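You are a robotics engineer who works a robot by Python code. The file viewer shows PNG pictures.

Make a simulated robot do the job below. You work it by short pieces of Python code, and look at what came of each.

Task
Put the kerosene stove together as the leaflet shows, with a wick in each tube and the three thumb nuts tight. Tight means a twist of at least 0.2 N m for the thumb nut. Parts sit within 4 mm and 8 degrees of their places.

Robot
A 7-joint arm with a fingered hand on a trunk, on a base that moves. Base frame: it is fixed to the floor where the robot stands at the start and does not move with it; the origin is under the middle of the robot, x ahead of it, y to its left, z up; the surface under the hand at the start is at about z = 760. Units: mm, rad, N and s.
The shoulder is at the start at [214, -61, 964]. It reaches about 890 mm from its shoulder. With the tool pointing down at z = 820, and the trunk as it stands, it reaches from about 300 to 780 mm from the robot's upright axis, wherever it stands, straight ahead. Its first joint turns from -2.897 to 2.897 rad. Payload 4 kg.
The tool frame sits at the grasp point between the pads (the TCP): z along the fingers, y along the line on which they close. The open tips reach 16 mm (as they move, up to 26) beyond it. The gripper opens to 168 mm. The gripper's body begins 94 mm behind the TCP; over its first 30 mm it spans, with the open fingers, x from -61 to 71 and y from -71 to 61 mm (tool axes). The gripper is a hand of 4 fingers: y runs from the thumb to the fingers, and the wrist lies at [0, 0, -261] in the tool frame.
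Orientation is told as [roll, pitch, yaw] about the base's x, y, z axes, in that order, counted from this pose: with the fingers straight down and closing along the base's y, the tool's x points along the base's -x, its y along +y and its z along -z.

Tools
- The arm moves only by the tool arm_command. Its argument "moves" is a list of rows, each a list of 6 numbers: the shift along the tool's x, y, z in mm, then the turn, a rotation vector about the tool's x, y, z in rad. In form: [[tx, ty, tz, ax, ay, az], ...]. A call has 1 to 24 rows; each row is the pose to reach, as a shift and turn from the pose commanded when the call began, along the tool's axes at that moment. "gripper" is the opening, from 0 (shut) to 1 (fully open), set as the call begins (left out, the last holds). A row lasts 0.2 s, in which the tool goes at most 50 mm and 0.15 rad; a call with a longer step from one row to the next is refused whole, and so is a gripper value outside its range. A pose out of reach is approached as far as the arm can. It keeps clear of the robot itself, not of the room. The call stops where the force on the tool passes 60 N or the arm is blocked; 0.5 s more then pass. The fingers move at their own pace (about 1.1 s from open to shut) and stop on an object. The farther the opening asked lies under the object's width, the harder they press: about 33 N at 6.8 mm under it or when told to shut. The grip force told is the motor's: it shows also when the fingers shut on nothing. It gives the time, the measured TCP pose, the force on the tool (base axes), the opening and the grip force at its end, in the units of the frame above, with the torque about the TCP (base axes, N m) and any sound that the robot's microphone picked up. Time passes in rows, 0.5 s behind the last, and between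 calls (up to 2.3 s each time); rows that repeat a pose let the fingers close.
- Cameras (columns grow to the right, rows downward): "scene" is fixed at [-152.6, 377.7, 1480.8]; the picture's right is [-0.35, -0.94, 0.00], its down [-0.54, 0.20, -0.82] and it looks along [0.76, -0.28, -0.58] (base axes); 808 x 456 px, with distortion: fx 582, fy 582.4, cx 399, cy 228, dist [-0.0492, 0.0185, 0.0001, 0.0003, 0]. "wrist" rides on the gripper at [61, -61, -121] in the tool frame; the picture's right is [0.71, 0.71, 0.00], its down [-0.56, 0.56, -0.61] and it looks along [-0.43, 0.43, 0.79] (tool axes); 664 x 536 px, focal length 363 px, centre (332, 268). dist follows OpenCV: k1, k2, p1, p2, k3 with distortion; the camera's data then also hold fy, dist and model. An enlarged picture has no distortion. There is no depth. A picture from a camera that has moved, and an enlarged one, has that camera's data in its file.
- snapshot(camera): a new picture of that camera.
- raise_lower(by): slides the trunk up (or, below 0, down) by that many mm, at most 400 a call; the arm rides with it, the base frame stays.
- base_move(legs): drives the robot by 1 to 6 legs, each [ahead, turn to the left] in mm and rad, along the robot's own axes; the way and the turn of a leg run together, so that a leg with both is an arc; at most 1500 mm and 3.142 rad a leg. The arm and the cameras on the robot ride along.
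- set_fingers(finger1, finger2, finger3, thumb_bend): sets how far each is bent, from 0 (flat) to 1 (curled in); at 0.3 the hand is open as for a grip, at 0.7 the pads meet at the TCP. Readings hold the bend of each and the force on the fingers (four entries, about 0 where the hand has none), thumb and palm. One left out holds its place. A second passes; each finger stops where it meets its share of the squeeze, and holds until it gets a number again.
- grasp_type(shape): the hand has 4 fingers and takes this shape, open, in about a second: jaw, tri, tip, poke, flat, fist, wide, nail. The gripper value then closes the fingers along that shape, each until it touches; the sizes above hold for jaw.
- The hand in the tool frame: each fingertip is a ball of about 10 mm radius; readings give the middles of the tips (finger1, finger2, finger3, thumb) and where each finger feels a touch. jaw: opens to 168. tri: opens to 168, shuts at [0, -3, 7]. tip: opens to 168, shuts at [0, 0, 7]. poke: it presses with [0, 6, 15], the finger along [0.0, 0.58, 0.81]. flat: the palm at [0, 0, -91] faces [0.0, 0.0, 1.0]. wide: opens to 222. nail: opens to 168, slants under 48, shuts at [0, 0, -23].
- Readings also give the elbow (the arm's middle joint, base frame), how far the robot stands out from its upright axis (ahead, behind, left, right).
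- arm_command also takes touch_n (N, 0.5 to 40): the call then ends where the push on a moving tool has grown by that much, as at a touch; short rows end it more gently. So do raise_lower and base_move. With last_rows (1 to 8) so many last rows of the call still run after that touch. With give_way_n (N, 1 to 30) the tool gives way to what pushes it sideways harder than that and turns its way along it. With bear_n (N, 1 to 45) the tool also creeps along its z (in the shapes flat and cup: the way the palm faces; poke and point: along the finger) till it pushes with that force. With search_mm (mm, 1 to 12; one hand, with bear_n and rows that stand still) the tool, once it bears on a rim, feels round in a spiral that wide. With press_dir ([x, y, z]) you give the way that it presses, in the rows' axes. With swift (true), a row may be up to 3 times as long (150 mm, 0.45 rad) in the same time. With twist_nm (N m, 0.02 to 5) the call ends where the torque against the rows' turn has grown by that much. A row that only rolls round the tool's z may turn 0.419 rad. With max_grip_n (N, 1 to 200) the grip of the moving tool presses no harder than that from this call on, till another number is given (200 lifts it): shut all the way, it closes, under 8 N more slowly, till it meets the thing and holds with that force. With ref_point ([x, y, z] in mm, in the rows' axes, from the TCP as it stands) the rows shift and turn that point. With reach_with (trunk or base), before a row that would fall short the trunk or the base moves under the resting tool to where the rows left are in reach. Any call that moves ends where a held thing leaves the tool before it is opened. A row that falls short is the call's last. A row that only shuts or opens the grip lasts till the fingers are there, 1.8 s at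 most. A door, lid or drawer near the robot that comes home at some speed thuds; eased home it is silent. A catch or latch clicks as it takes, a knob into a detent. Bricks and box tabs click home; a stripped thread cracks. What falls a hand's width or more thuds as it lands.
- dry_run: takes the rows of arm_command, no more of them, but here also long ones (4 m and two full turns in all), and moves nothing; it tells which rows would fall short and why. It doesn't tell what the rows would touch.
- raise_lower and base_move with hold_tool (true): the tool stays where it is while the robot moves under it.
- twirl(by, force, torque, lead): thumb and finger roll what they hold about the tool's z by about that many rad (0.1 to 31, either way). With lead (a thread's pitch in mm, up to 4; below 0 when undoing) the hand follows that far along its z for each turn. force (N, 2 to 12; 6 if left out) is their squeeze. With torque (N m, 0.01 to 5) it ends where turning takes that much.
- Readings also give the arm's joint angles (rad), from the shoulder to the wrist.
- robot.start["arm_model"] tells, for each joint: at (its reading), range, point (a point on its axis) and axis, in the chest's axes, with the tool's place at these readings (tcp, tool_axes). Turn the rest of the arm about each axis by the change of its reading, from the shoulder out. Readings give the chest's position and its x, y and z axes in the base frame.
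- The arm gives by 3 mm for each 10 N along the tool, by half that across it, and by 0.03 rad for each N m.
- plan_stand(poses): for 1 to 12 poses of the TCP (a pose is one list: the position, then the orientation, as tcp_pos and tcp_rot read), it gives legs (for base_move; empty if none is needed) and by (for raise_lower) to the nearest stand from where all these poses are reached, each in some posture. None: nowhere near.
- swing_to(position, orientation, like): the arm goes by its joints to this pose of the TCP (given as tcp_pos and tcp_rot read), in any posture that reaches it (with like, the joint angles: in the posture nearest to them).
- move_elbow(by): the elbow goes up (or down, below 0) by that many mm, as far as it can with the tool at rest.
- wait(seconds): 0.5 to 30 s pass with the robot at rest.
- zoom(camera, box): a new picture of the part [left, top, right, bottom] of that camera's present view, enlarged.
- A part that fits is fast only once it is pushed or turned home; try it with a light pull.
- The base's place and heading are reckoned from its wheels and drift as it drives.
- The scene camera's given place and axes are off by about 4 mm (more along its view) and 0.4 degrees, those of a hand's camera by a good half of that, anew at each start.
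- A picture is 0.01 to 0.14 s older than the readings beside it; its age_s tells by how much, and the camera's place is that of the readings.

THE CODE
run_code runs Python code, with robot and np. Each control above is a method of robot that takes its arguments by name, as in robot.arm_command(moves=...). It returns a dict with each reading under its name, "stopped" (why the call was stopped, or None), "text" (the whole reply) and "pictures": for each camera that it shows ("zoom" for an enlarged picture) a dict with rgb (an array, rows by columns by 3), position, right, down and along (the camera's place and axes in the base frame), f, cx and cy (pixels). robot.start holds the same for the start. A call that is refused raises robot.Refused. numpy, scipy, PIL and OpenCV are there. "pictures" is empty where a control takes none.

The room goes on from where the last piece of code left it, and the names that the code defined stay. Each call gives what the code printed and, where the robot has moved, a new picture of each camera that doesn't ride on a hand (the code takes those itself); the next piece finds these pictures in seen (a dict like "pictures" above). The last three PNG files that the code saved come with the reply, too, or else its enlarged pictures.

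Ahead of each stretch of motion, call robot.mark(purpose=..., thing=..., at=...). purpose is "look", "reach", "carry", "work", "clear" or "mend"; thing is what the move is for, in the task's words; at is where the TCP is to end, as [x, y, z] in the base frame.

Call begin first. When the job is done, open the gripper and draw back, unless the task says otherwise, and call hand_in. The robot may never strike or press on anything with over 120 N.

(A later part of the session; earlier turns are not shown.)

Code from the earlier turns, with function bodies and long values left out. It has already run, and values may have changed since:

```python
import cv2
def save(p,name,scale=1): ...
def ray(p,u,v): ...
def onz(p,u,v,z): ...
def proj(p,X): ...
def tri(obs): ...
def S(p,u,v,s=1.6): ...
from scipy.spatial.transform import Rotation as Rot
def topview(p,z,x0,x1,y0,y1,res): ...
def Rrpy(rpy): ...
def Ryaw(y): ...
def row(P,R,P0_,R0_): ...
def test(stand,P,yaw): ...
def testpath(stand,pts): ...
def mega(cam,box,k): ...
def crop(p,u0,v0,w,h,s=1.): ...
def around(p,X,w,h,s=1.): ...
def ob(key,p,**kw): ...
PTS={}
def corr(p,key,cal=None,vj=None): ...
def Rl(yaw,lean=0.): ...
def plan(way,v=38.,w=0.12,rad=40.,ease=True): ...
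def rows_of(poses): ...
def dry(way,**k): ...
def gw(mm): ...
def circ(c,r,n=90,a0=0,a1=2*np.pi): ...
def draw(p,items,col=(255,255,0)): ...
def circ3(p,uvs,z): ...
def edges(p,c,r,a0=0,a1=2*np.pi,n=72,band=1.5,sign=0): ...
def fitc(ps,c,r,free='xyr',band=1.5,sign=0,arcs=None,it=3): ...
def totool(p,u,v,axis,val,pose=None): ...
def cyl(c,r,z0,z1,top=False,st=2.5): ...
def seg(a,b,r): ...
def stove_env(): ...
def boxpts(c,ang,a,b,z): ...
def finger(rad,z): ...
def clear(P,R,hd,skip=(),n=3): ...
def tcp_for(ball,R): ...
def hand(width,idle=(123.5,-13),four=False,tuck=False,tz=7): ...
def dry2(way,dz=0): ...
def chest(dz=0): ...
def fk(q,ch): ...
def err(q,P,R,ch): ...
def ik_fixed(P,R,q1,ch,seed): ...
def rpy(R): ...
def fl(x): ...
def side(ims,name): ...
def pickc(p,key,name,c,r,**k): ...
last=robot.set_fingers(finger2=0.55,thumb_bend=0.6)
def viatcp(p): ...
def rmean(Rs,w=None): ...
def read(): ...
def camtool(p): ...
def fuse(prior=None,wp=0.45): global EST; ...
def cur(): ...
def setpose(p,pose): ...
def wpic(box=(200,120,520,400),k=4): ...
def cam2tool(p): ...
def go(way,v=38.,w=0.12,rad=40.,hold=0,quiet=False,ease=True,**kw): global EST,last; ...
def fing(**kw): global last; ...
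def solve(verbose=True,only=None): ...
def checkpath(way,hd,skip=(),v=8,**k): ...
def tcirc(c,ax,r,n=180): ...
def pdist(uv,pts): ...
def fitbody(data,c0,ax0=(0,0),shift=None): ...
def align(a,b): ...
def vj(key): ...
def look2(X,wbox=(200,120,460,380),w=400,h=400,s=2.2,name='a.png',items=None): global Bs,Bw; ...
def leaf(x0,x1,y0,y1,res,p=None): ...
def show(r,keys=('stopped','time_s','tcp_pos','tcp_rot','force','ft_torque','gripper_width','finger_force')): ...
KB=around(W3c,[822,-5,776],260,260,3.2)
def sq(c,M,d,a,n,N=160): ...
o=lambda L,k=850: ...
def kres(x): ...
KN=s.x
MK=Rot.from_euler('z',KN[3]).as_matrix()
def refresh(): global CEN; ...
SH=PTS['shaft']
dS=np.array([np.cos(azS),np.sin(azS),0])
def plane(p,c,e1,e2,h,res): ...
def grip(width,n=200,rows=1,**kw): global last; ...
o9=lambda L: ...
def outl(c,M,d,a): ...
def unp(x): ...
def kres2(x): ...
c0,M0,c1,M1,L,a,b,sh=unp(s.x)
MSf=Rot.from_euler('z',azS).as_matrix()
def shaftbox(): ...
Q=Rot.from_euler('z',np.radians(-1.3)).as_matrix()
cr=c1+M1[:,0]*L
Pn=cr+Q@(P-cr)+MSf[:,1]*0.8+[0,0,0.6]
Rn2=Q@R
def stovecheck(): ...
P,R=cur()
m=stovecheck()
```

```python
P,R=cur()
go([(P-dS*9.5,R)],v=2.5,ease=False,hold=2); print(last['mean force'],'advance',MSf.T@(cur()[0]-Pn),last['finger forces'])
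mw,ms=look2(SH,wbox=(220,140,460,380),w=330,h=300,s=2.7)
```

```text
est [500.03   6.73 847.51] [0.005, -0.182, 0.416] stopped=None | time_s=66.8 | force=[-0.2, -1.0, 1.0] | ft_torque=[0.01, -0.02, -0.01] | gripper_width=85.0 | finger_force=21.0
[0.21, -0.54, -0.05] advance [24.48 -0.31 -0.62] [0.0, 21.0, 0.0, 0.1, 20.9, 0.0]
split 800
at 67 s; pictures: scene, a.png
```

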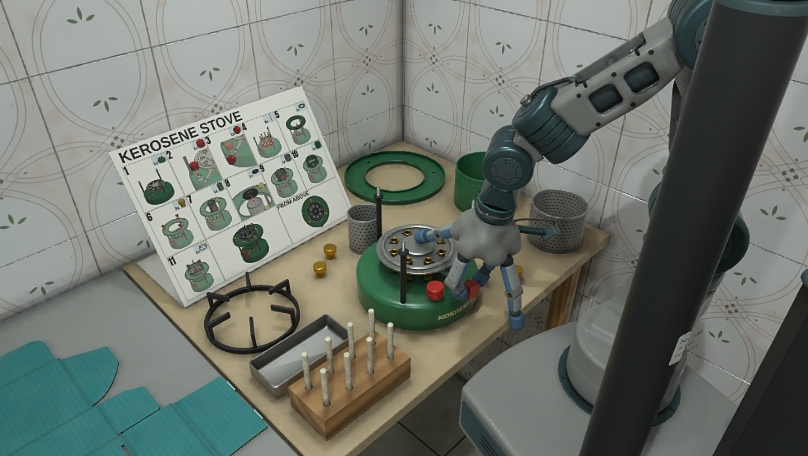

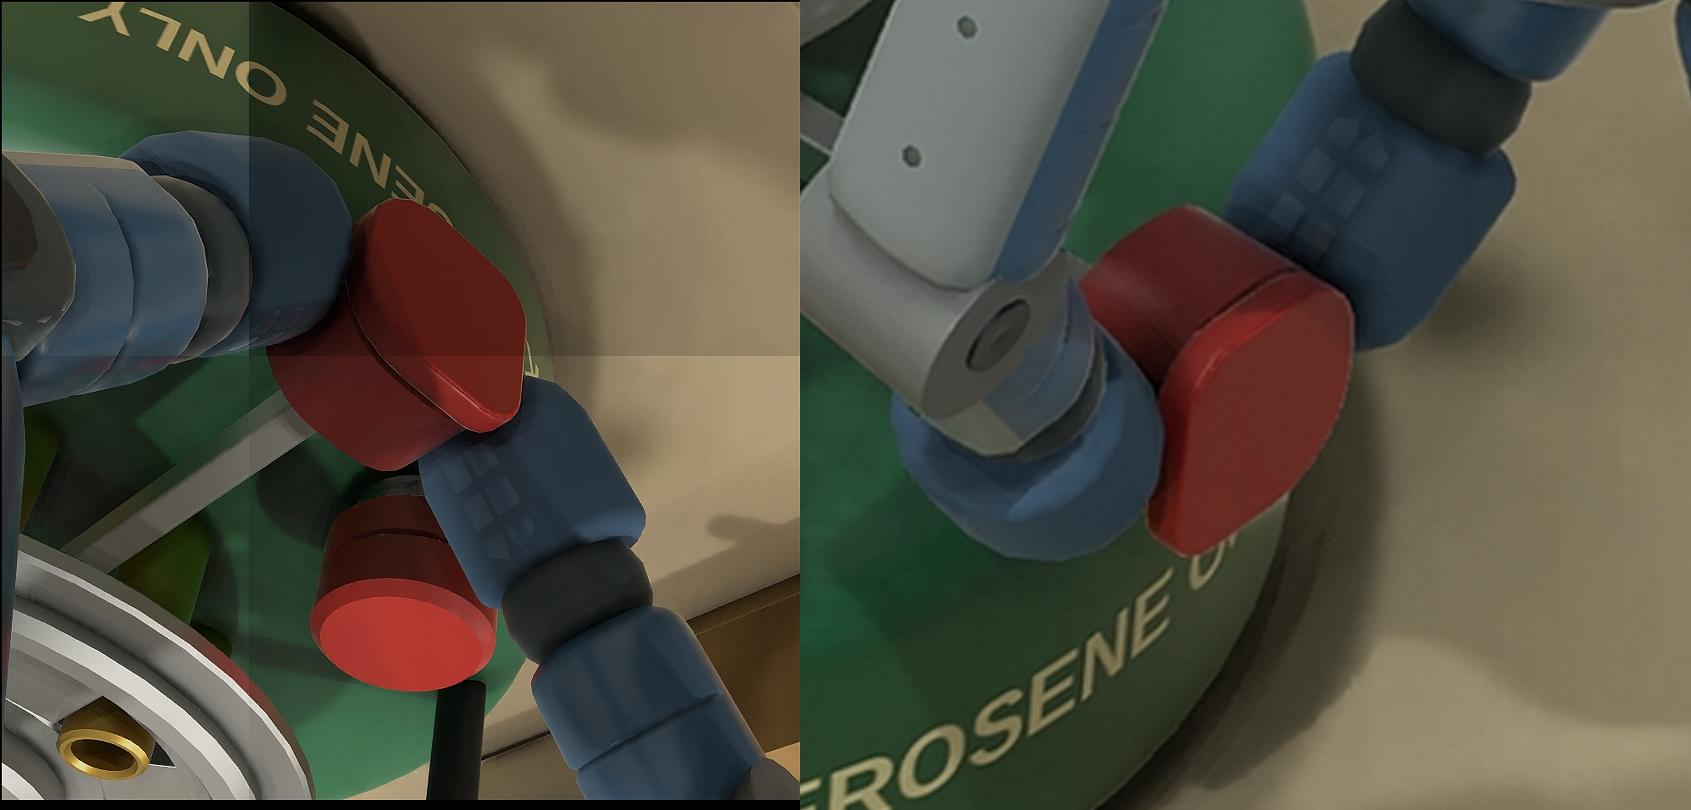

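```python
P,R=cur()
go([(P-dS*2.5,R)],v=1.5,ease=False,hold=2); print(last['mean force'],'advance',MSf.T@(cur()[0]-Pn),last['finger forces'])
mw,ms=look2(SH,wbox=(220,140,460,380),w=330,h=300,s=2.7)
```

```text
est [497.53   5.96 847.7 ] [0.005, -0.183, 0.416] stopped=None | time_s=67.7 | force=[-0.1, 0.5, 0.0] | ft_torque=[0.01, 0.0, -0.03] | gripper_width=85.0 | finger_force=20.8
[-0.27, 0.09, 0.47] advance [21.89  0.06 -0.43] [0.0, 21.0, 0.0, 0.0, 20.8, 0.1]
split 800
at 68 s; pictures: scene, a.png
```

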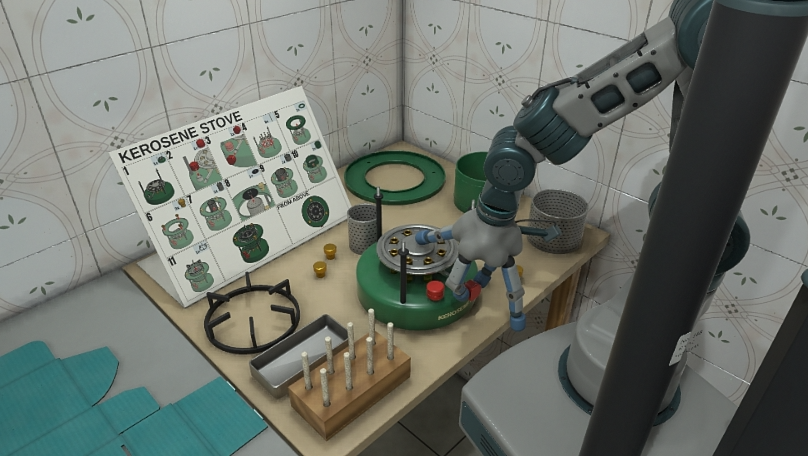

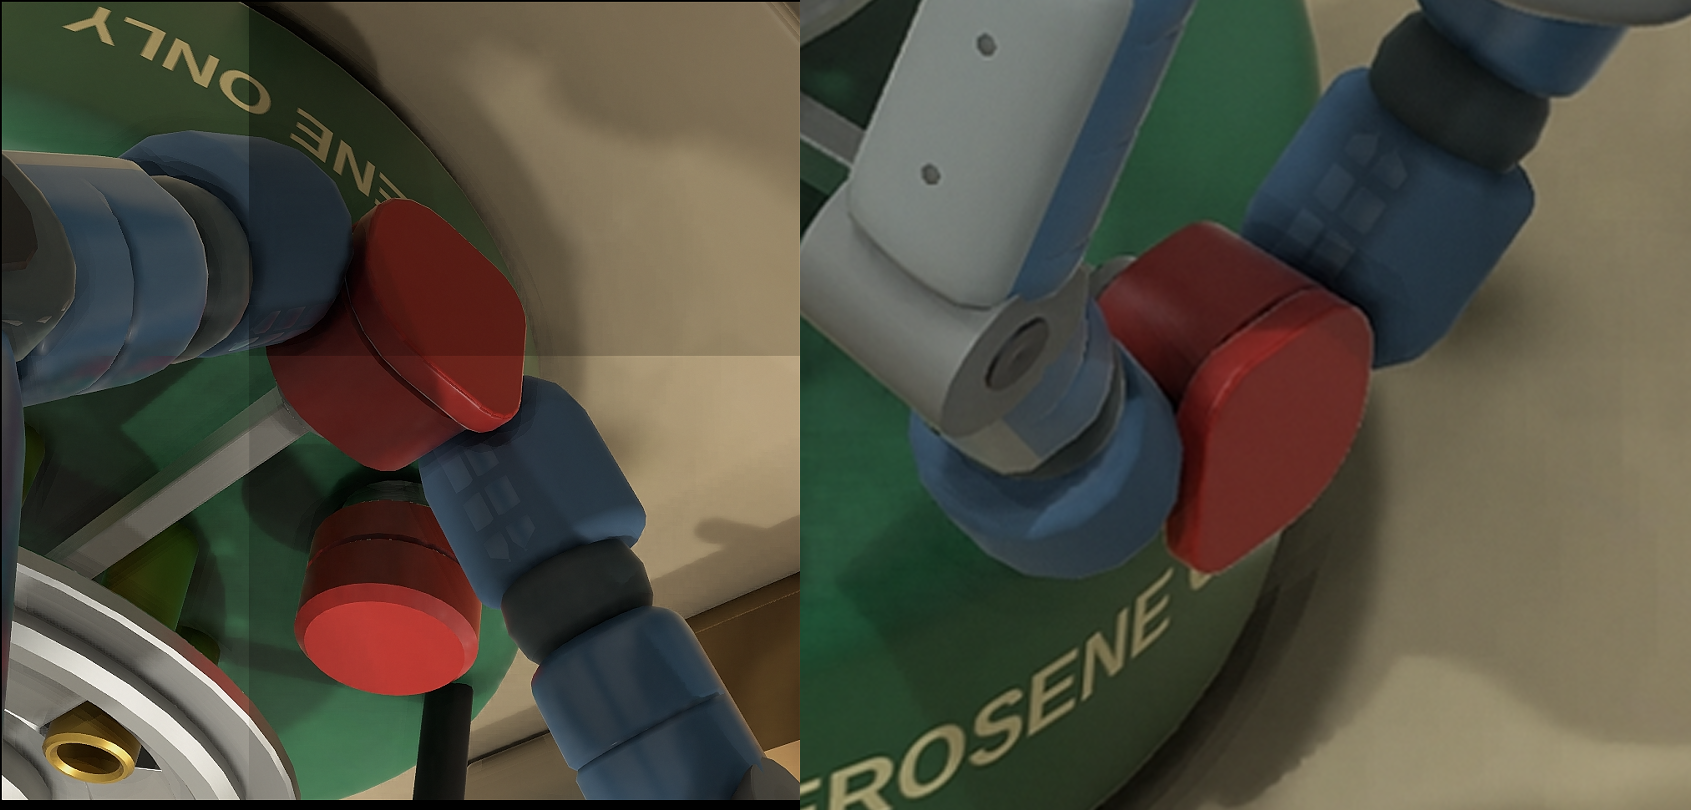

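```python
im=leaf(-165,-115,135,185,0.06); save(im,'a.png')
# step 3 knob face, straightened (view: 32 deg up, 38 deg aside)
big=leaf(-280,-90,130,240,0.12); c=np.array([1243,636.]); s_=4.69
t=np.arange(-20,20,0.1); YY,XX=np.meshgrid(-t,t,indexing='ij')
U=(c[0]+s_*XX*0.788).astype(np.float32); V=(c[1]+s_*(XX*0.326-YY*0.848)).astype(np.float32)
face=cv2.remap(big,U,V,cv2.INTER_CUBIC)
side([face,plane(KB,KN[:3],-MK[:,1],MK[:,2],20,0.1)],'b.png')
save(leaf(-150,-60,185,235,0.07),'a.png')
```

```text
at 68 s; pictures: b.png, a.png
```

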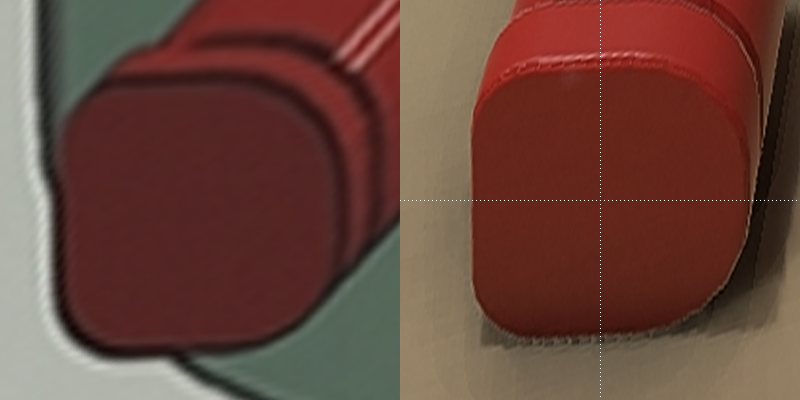

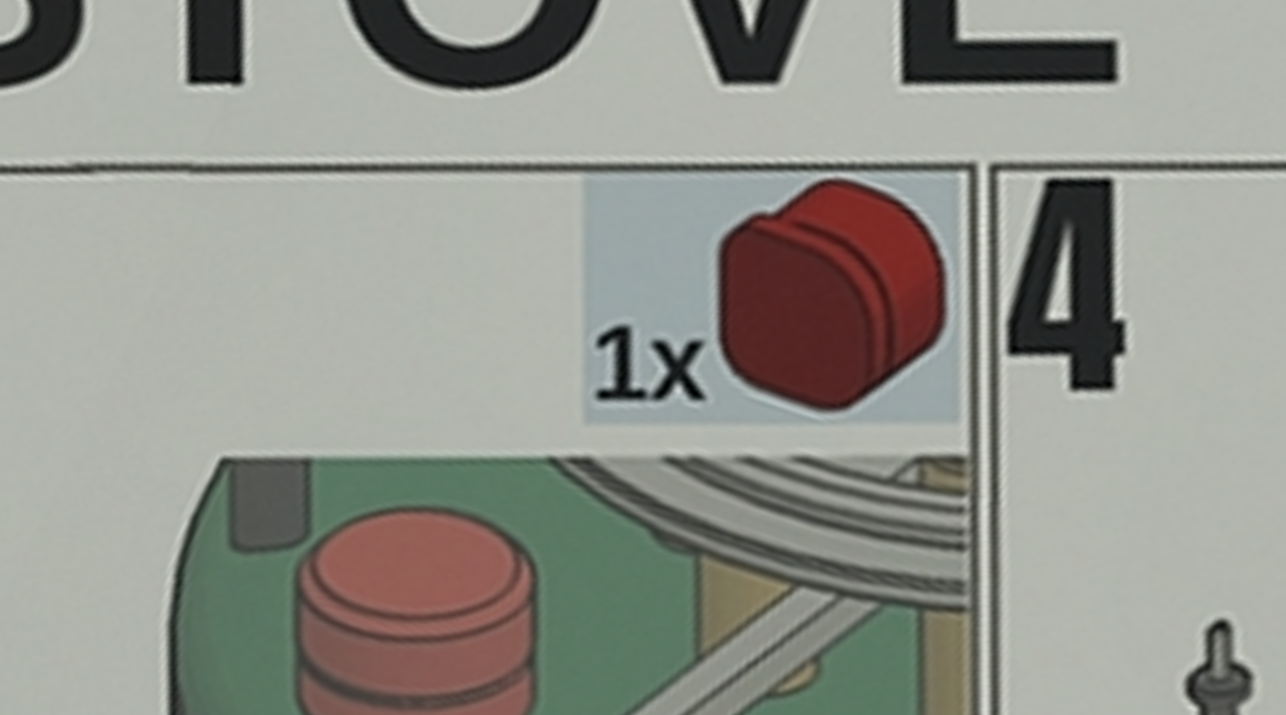

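```python
P,R=cur(); Pk0=P.copy()
go([(P+dS*3,R),(P+dS*5-[0,0,5],R),(P+dS*13-[0,0,5],R)],v=1.5,rad=1,ease=False,hold=2); print(last['mean force'],'advance',MSf.T@(cur()[0]-Pn),last['finger forces'])
mw,ms=look2(SH,wbox=(220,140,460,380),w=330,h=300,s=2.7)
```

```text
est [502.87   9.49 846.49] [0.001, -0.173, 0.422] stopped=None | time_s=70.4 | force=[-17.3, -8.2, 13.6] | ft_torque=[-0.05, 0.04, 0.02] | gripper_width=85.0 | finger_force=24.7
[-17.0, -7.41, 14.12] advance [28.22  1.01 -1.64] [0.1, 25.5, 0.2, 0.0, 24.9, 0.0]
split 800
at 70 s; pictures: scene, a.png
```

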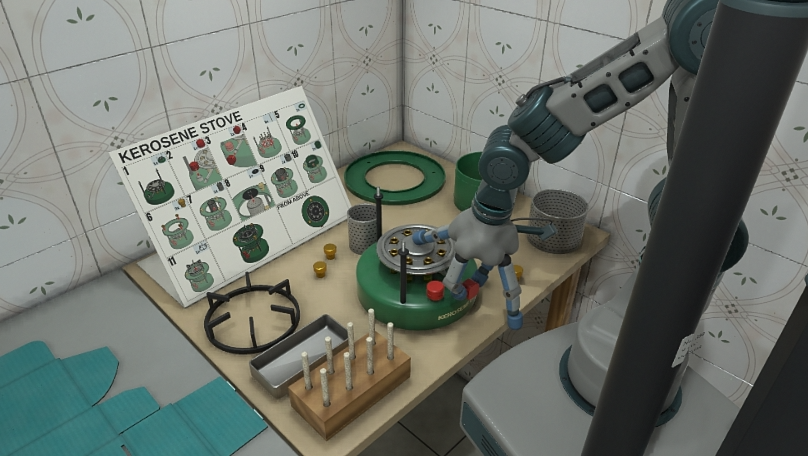

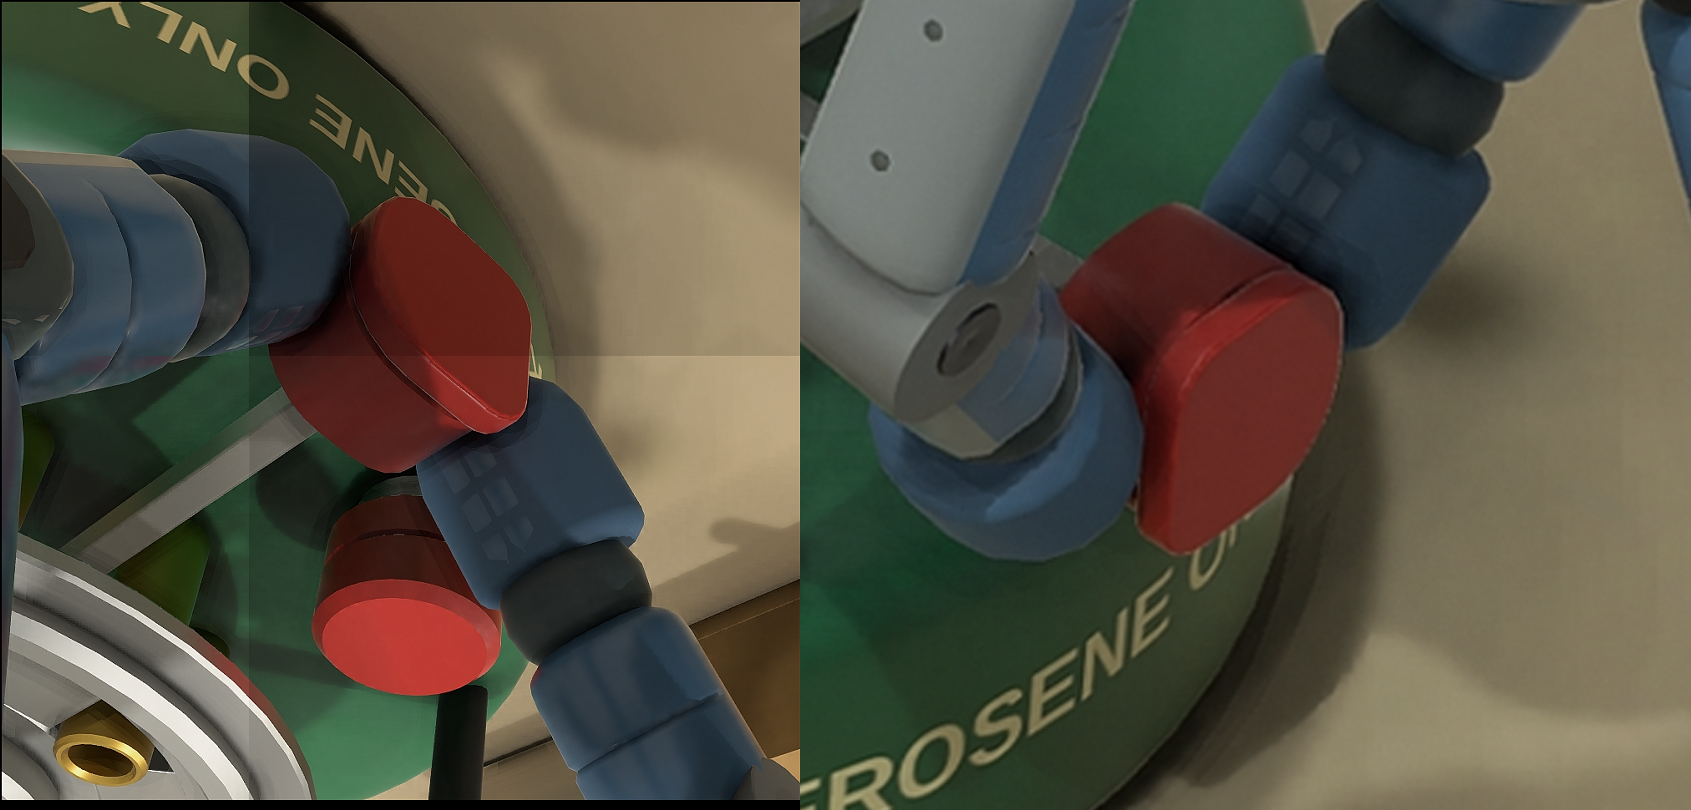

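```python
P,R=cur()
go([(P+dS*1-[0,0,2.5],R),(P+dS*5-[0,0,2.5],R)],v=1.2,rad=1,ease=False,hold=2); print(last['mean force'],'advance',MSf.T@(cur()[0]-Pn),last['finger forces'],last['touch'])
mw,ms=look2(SH,wbox=(220,140,460,380),w=330,h=300,s=2.7)
```

```text
est [505.21  10.01 843.87] [0.0, -0.171, 0.421] stopped=None | time_s=72.3 | force=[-16.6, -7.8, 10.6] | ft_torque=[-0.1, 0.09, 0.01] | gripper_width=85.1 | finger_force=22.9
[-17.34, -8.22, 11.45] advance [30.56  0.49 -4.26] [0.1, 22.7, 0.0, 0.1, 22.7, 0.1] [None, [-0.3, 13.2, 5.5], None, [-0.2, -15.7, 5.1]]
split 800
at 72 s; pictures: scene, a.png
```

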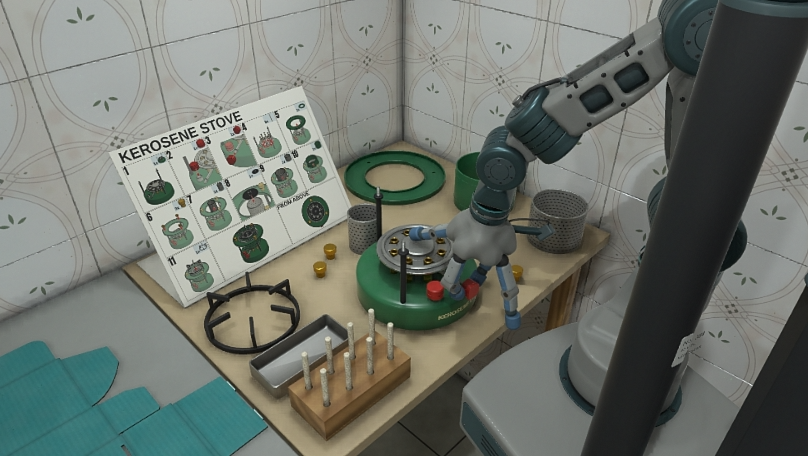

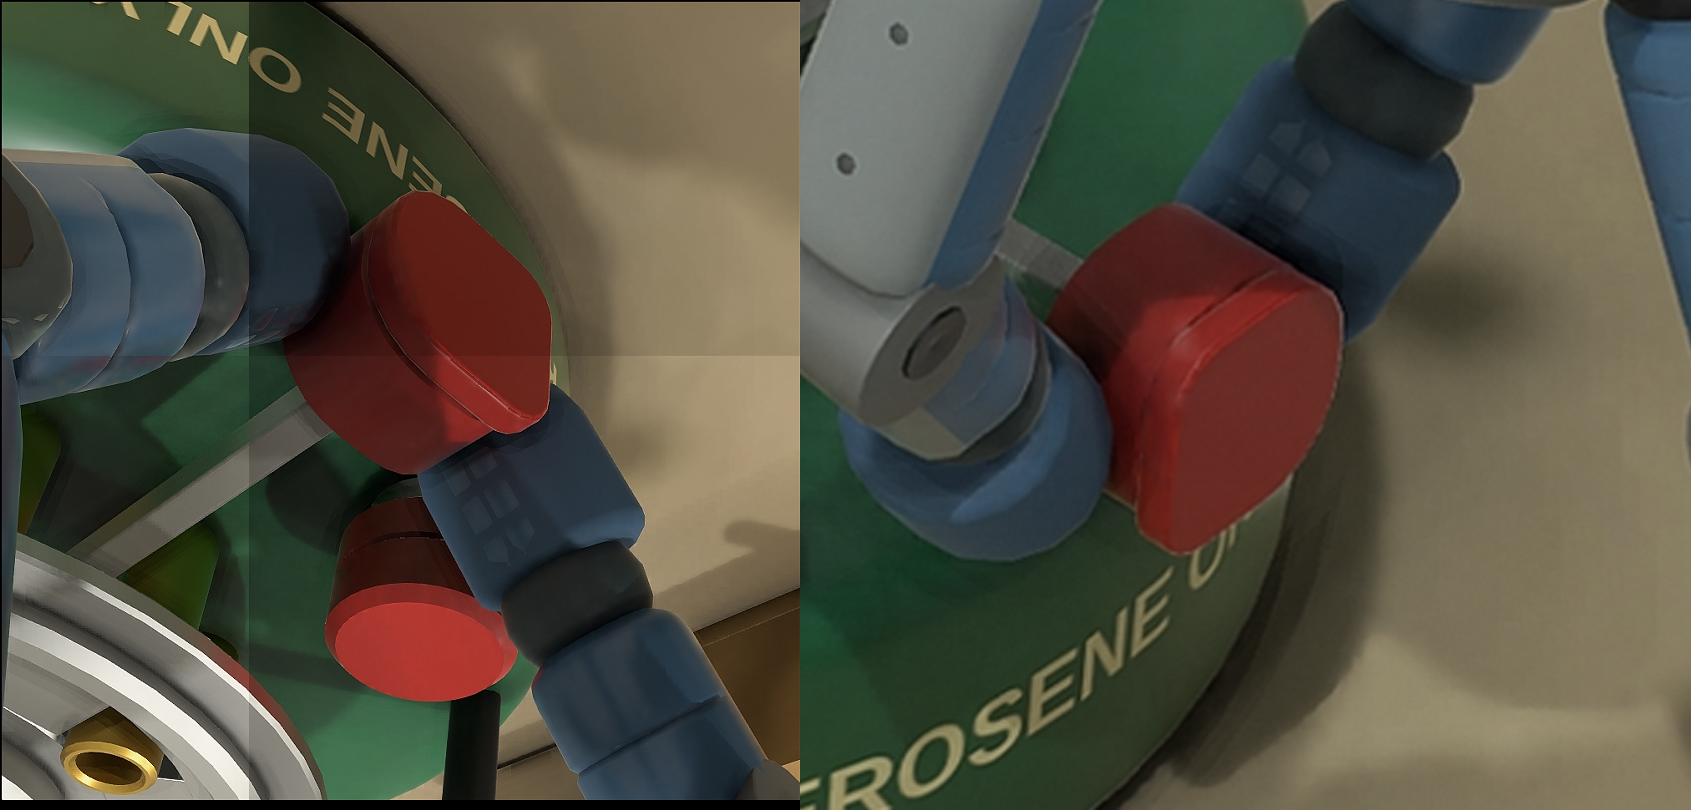

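```python
robot.mark(purpose='mend',thing='knob',at=fl(cur()[0]-dS*5))
P,R=cur()
go([(P-dS*7.5+[0,0,3.3],R)],v=4,ease=False); print('advance',MSf.T@(cur()[0]-Pn))
grip(35,200)
P,R=cur(); Pg=Pn+MSf@np.array([22.5,0.3,-0.8])
go([(Pg,Rn2)],v=4,ease=False)
mw,ms=look2(SH,wbox=(220,140,460,380),w=330,h=300,s=2.7)
```

```text
est [505.04   9.9  844.61] [0.003, -0.18, 0.42] stopped=None | time_s=73.1 | force=[-2.7, 0.2, 3.2] | ft_torque=[0.01, 0.01, 0.01] | gripper_width=85.1 | finger_force=20.6
advance [30.36  0.46 -3.52]
stopped=None | time_s=74.5 | force=[0.2, 0.9, -0.6] | gripper_width=34.2 | finger_force=0.0 | fingertips=[[120.6, -0.4, -10.5], [0.2, 26.2, 7.1], [-125.3, -0.5, -12. | finger forces=[0.0, 0.0, 0.1, 0.0, 0.0, 0.0]
[[120.6, -0.4, -10.5], [0.2, 26.2, 7.1], [-125.3, -0.5, -12.7], [0.1, -27.2, 7.6]] None
est [497.99   6.1  847.05] [0.004, -0.183, 0.416] stopped=None | time_s=75.6 | force=[-1.1, 0.2, 0.1] | ft_torque=[-0.01, 0.0, -0.01] | gripper_width=34.2 | finger_force=0.1
split 800
at 76 s; pictures: scene, a.png
```

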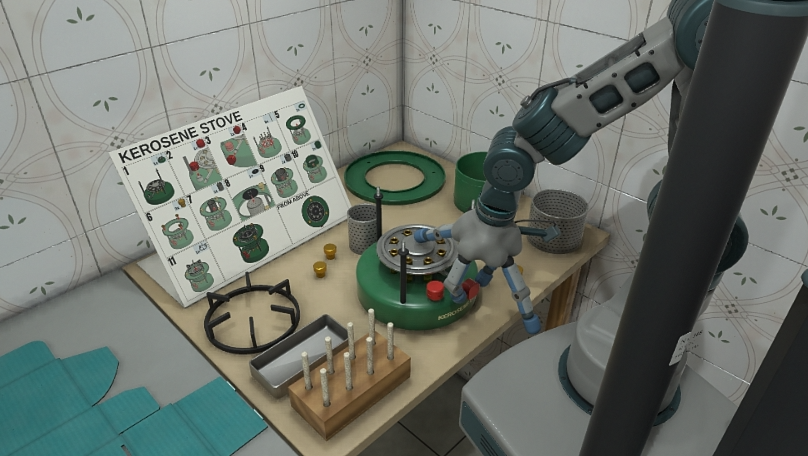

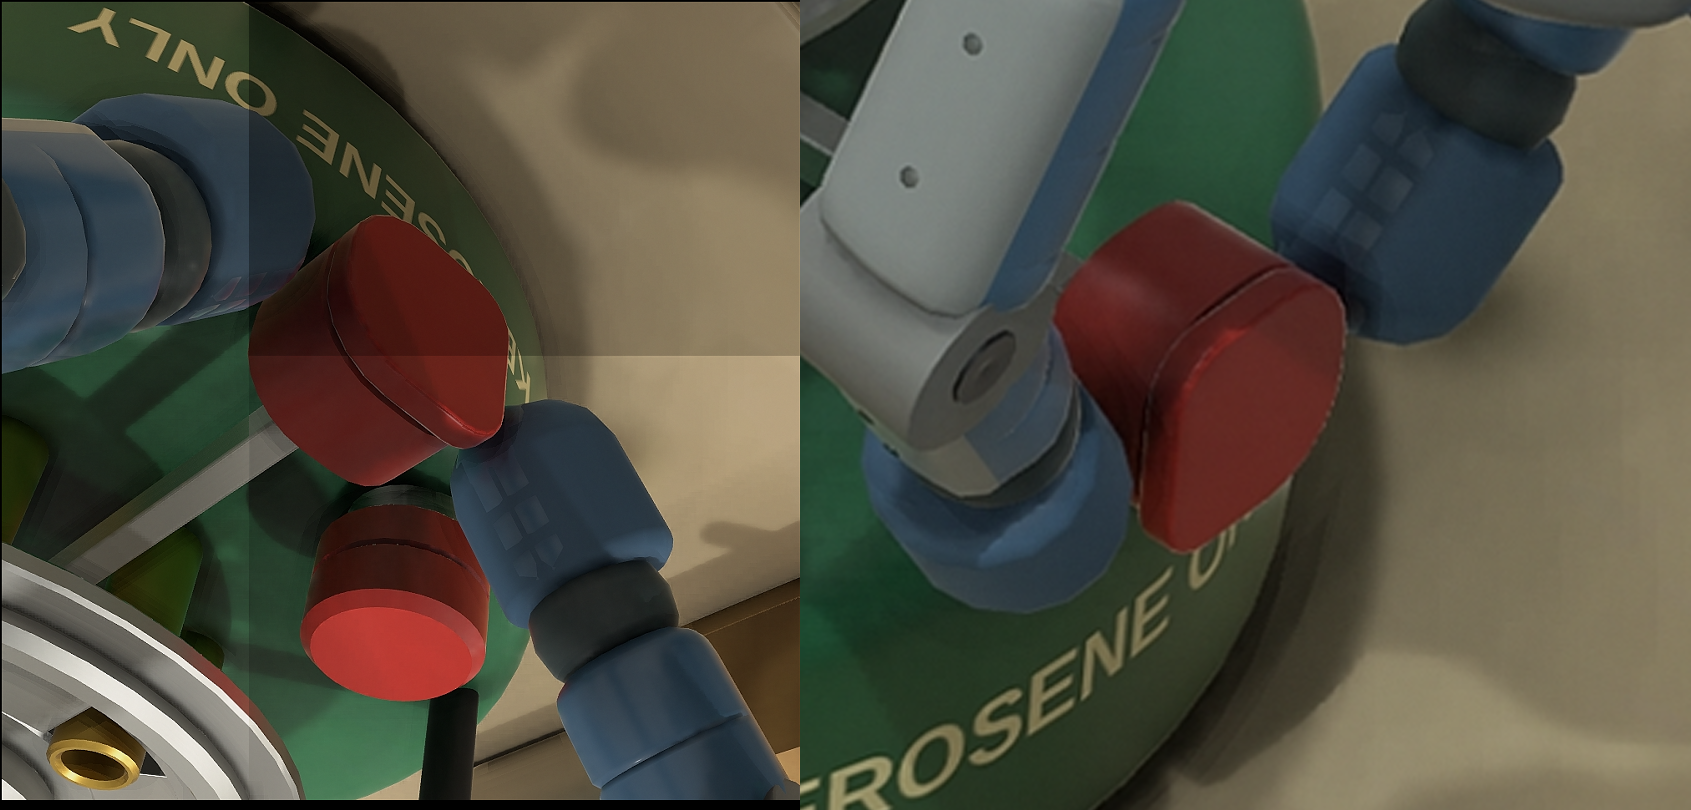

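```python
P,R=cur(); last=robot.arm_command(moves=rows_of([(P+dS*1.5,R)]*5),gripper=0.0); fuse(P+dS*1.5); show(last); print(last['fingertips'],last['finger forces'])
robot.mark(purpose='work',thing='knob',at=fl(cur()[0]+dS*2))
P,R=cur()
go([(P+dS*4-[0,0,6],R),(P+dS*13-[0,0,6],R)],v=2,rad=1,ease=False,hold=2); print(last['mean force'],'advance',MSf.T@(cur()[0]-Pn),last['finger forces'],last['touch'],last['fingertips'])
mw,ms=look2(SH,wbox=(220,140,460,380),w=330,h=300,s=2.7)
```

```text
stopped=None | time_s=77.1 | tcp_pos=[500.6, 6.4, 846.9] | tcp_rot=[0.003, -0.191, 0.418] | force=[-0.6, -0.9, 0.0] | ft_torque=[0.12, -0.33, 0.0] | gripper_width=24.5 | finger_force=33.0
[[108.7, 0.4, -1.4], [0.0, 20.0, 5.9], [-116.9, -0.2, -7.2], [0.2, -18.4, 4.5]] [0.1, 31.3, 3.2, 0.0, 31.7, 0.0]
est [504.07   8.3  845.04] [0.003, -0.197, 0.422] stopped=None | time_s=79.5 | force=[-19.4, -10.8, 11.8] | ft_torque=[0.3, -0.7, -0.03] | gripper_width=25.4 | finger_force=33.3
[-19.7, -9.1, 10.5] advance [28.81 -0.59 -3.09] [0.0, 34.8, 7.6, 0.0, 35.1, 0.0] [None, [-0.3, 14.9, 6.4], [-116.1, -0.2, -0.1], [-0.8, -13.2, 5.1]] [[98.1, -0.4, 4.7], [0.0, 20.0, 5.9], [-116.9, -0.2, -7.2], [0.2, -18.4, 4.5]]
split 800
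at 80 s; pictures: scene, a.png
```

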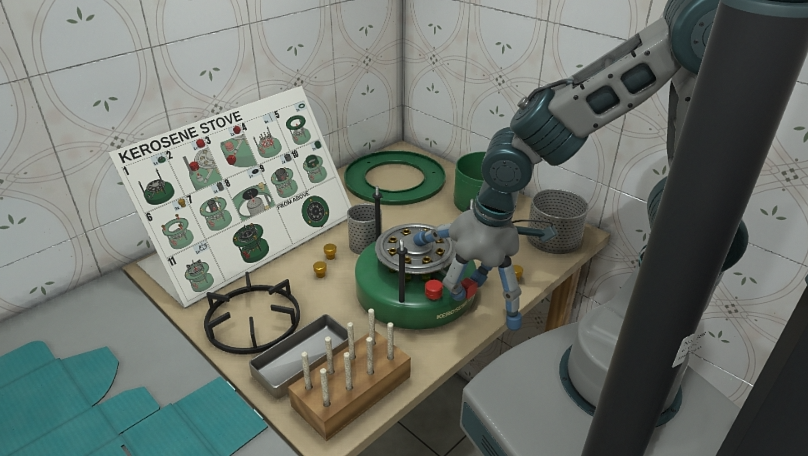

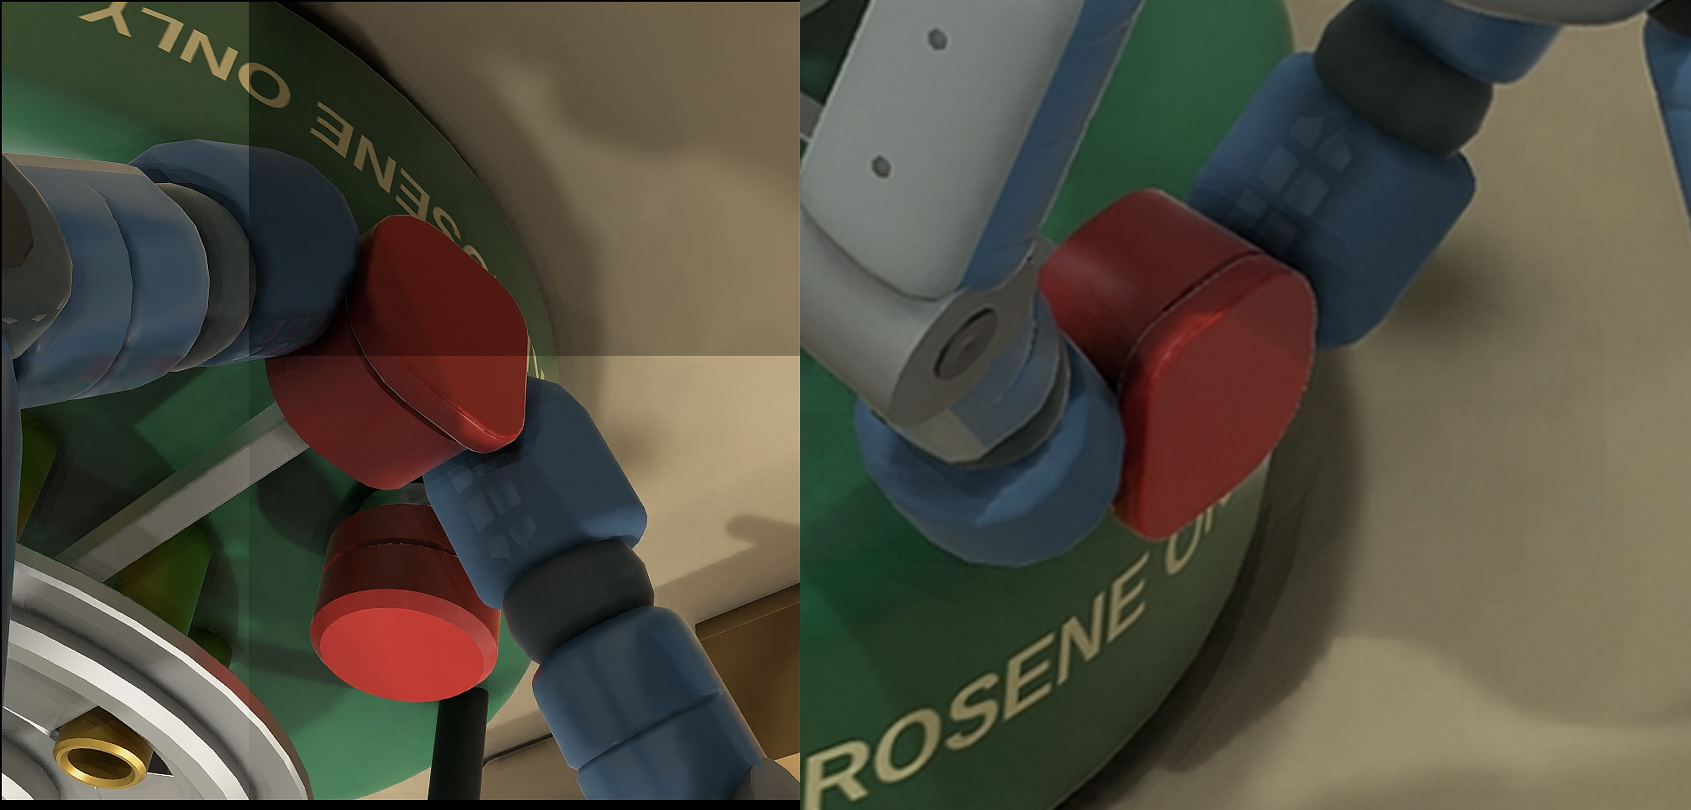

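```python
P,R=cur()
go([(P-dS*9+[0,0,3.5],R),(P-dS*12+[0,0,3.5],R)],v=3,rad=1,ease=False,hold=2); print(last['mean force'],'advance',MSf.T@(cur()[0]-Pn),last['finger forces'],last['touch'])
mw,ms=look2(SH,wbox=(220,140,460,380),w=330,h=300,s=2.7)
```

```text
est [502.85   8.72 846.83] [0.004, -0.197, 0.416] stopped=None | time_s=81.0 | force=[3.4, -1.1, 2.0] | ft_torque=[0.15, -0.31, 0.0] | gripper_width=25.3 | finger_force=33.1
[3.56, -1.29, 1.15] advance [27.88  0.31 -1.3 ] [0.0, 31.5, 3.3, 0.0, 33.9, 0.0] [None, [-0.6, 14.1, 6.1], [-115.4, 0.2, 0.5], [0.0, -14.5, 4.0]]
split 800
at 81 s; pictures: scene, a.png
```

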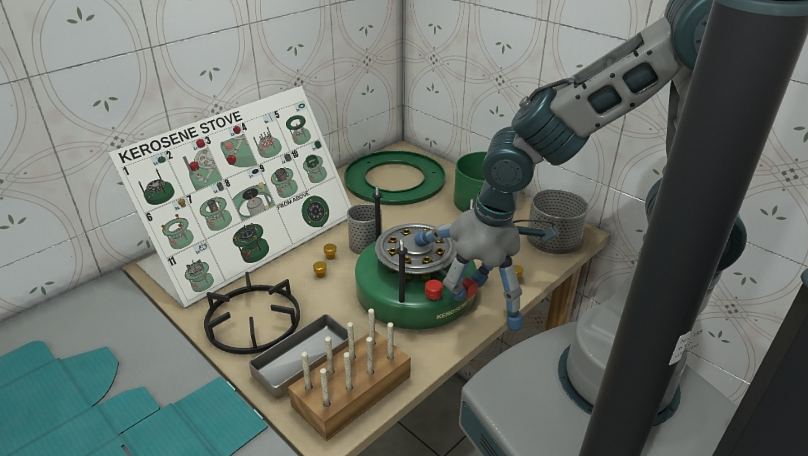

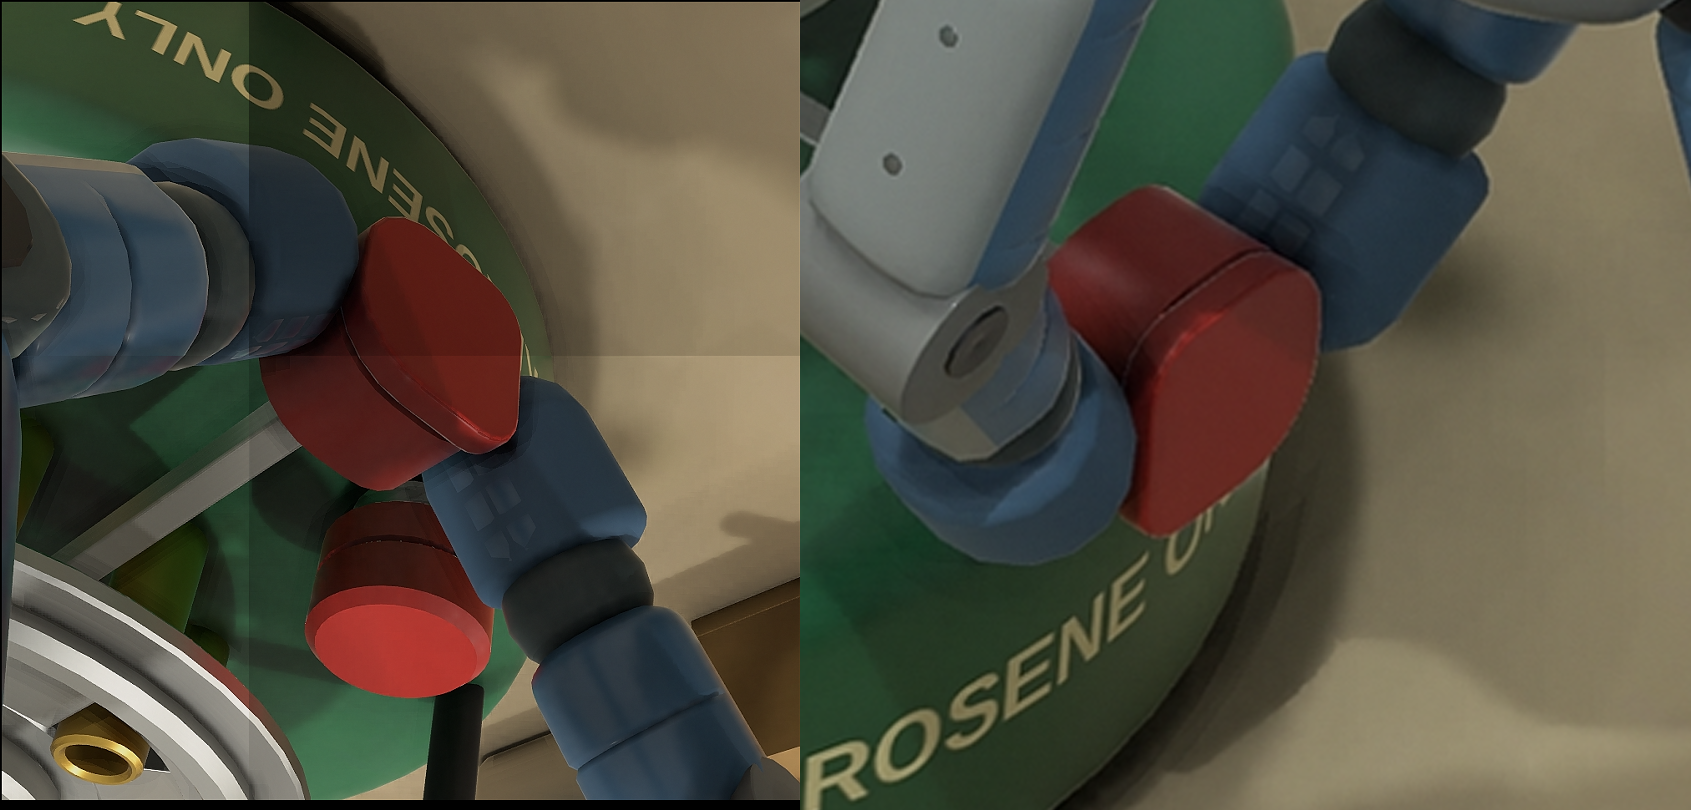

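```python
P,R=cur()
go([(P+dS*5,R)],v=3,ease=False); print(last['finger forces'])
fing(finger3=0.5); last=robot.wait(seconds=0.5); fuse(); print(last['mean force'],last['ft_torque'],last['finger forces'],last['fingertips'],last['touch']); show(last)
mw,ms=look2(SH+dS*60,wbox=(220,140,460,380),w=560,h=480,s=1.6)
```

```text
est [503.77   8.47 845.15] [0.003, -0.193, 0.418] stopped=None | time_s=81.6 | force=[-6.2, -2.8, 3.2] | ft_torque=[0.3, -0.48, 0.02] | gripper_width=25.3 | finger_force=32.5
[0.0, 32.9, 5.1, 0.0, 32.8, 0.0]
bend [0.27, 0.65, 0.13, 0.64] tips [[98.1, -0.4, 4.7], [0.0, 20.0, 5.9], [-115.2, -0.3, -5.6], [0.2, -20.2, 4.9]] F [0.0, 31.3, 6.5, 0.1, 31.0, 0.0] touch [None, [0.0, 14.1, 5.9], [-113.8, -0.6, 1.3], [0.6, -14.0, 5.8]] force [-5.7, -2.1, 3.5]
[-6.02, -3.02, 3.2] [0.3, -0.62, -0.01] [0.0, 31.3, 7.0, 0.0, 31.0, 0.0] [[98.1, -0.4, 4.7], [0.0, 20.0, 5.9], [-115.2, -0.3, -5.6], [0.2, -20.2, 4.9]] [None, [-0.3, 14.6, 5.9], [-113.4, 0.1, 1.0], [0.0, -14.2, 6.1]]
stopped=None | time_s=83.0 | tcp_pos=[504.1, 8.9, 846.1] | tcp_rot=[0.003, -0.202, 0.418] | force=[-6.1, -3.1, 3.0] | ft_torque=[0.3, -0.62, -0.01] | gripper_width=84.6 | finger_force=34.3
split 800
at 83 s; pictures: scene, a.png
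```

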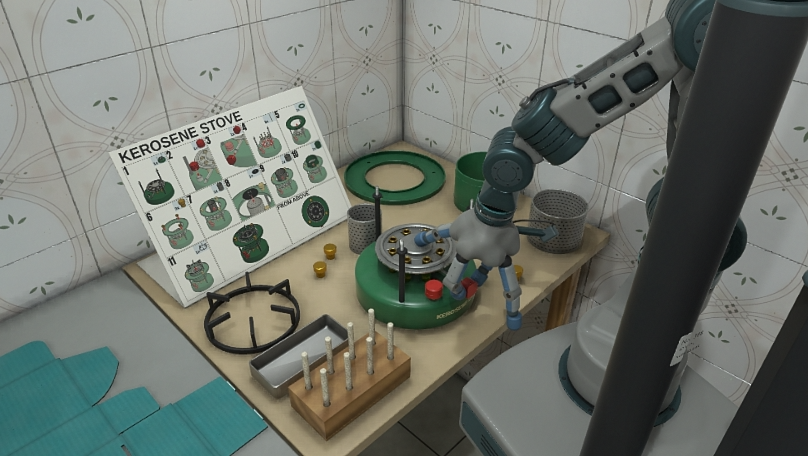

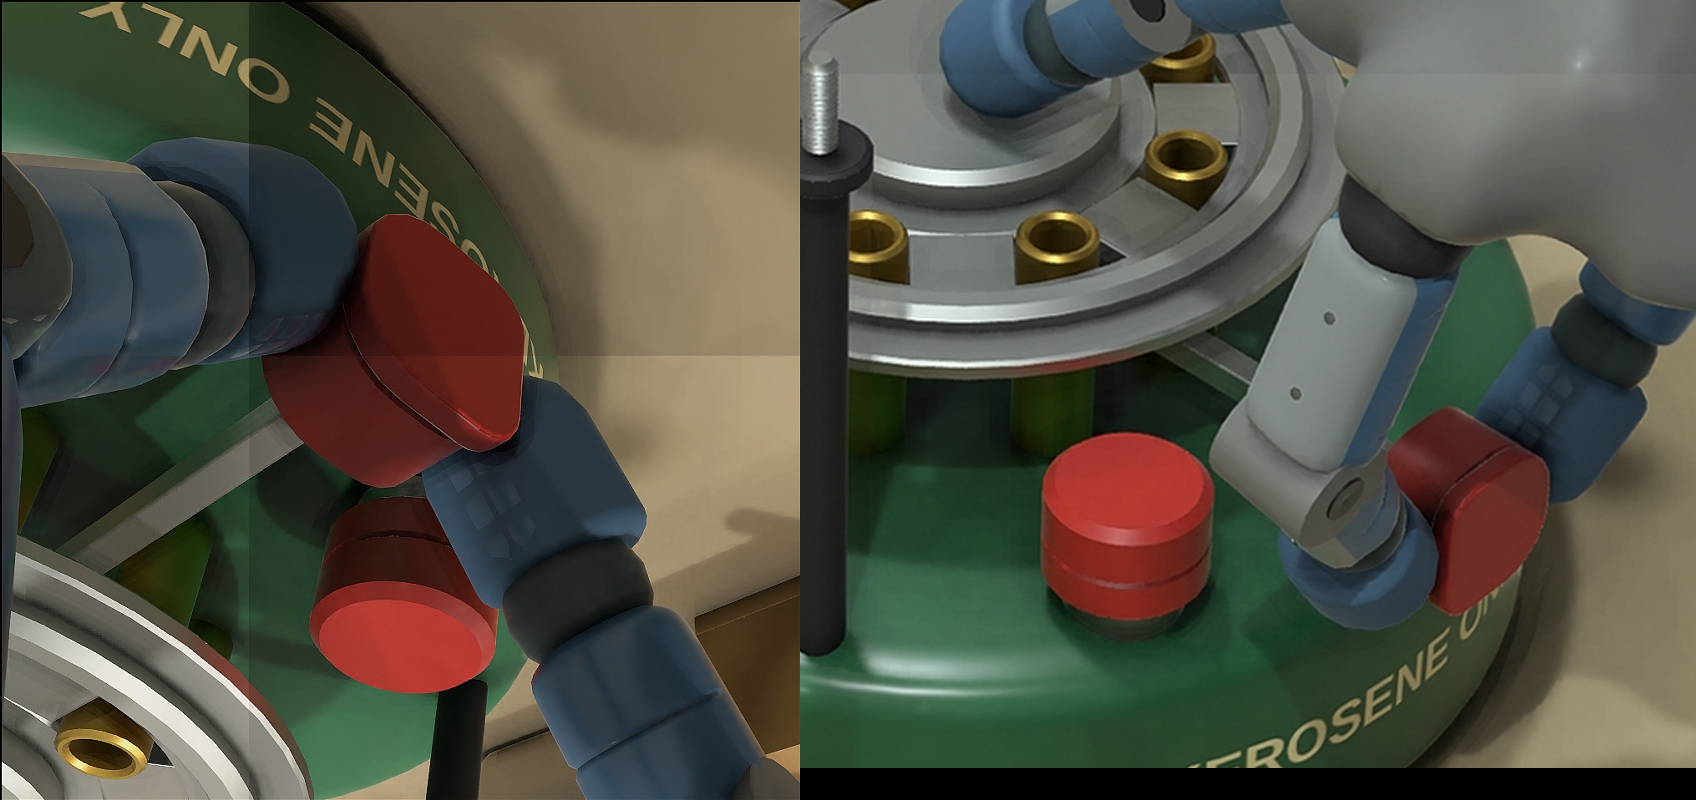

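```python
P,R=cur(); Rq=R@Rot.from_rotvec([0,0.06,0]).as_matrix()
go([(P+dS*2.5-[0,0,6.5],Rq)],v=2,w=0.02,ease=False,hold=2); print(last['mean force'],last['finger forces'],last['fingertips'][2])
Fz=last['mean force'][2]; Fa=-np.dot(last['mean force'],dS); tgt=min(31,13+0.68*Fz); print('axial',Fa,'target',tgt)
P,R=cur()
go([(P+dS*(tgt-Fa)/2.3,R)],v=2,ease=False,hold=2); print(last['mean force'],-np.dot(last['mean force'],dS),last['finger forces'],last['fingertips'][2],'advance',MSf.T@(cur()[0]-Pn))
mw,ms=look2(SH,wbox=(220,140,460,380),w=330,h=300,s=2.7)
```

```text
est [503.65   9.05 845.57] [0.005, -0.182, 0.421] stopped=None | time_s=84.3 | force=[-17.2, -8.7, 20.9] | ft_torque=[0.85, -1.82, -0.04] | gripper_width=84.6 | finger_force=40.9
[-16.05, -8.82, 21.33] [0.1, 32.3, 16.9, 0.0, 32.7, 0.1] [-118.0, 0.8, -7.0]
axial 18.272657677150764 target 27.5044
est [504.92   8.84 845.7 ] [0.005, -0.18, 0.421] stopped=None | time_s=85.4 | force=[-24.3, -12.1, 20.5] | ft_torque=[0.89, -1.89, -0.09] | gripper_width=84.6 | finger_force=41.6
[-24.1, -11.56, 20.94] 26.72721686380148 [0.1, 32.9, 17.9, 0.0, 32.1, 0.1] [-117.7, -0.2, -7.7] advance [29.8  -0.45 -2.43]
split 800
at 85 s; pictures: scene, a.png
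```

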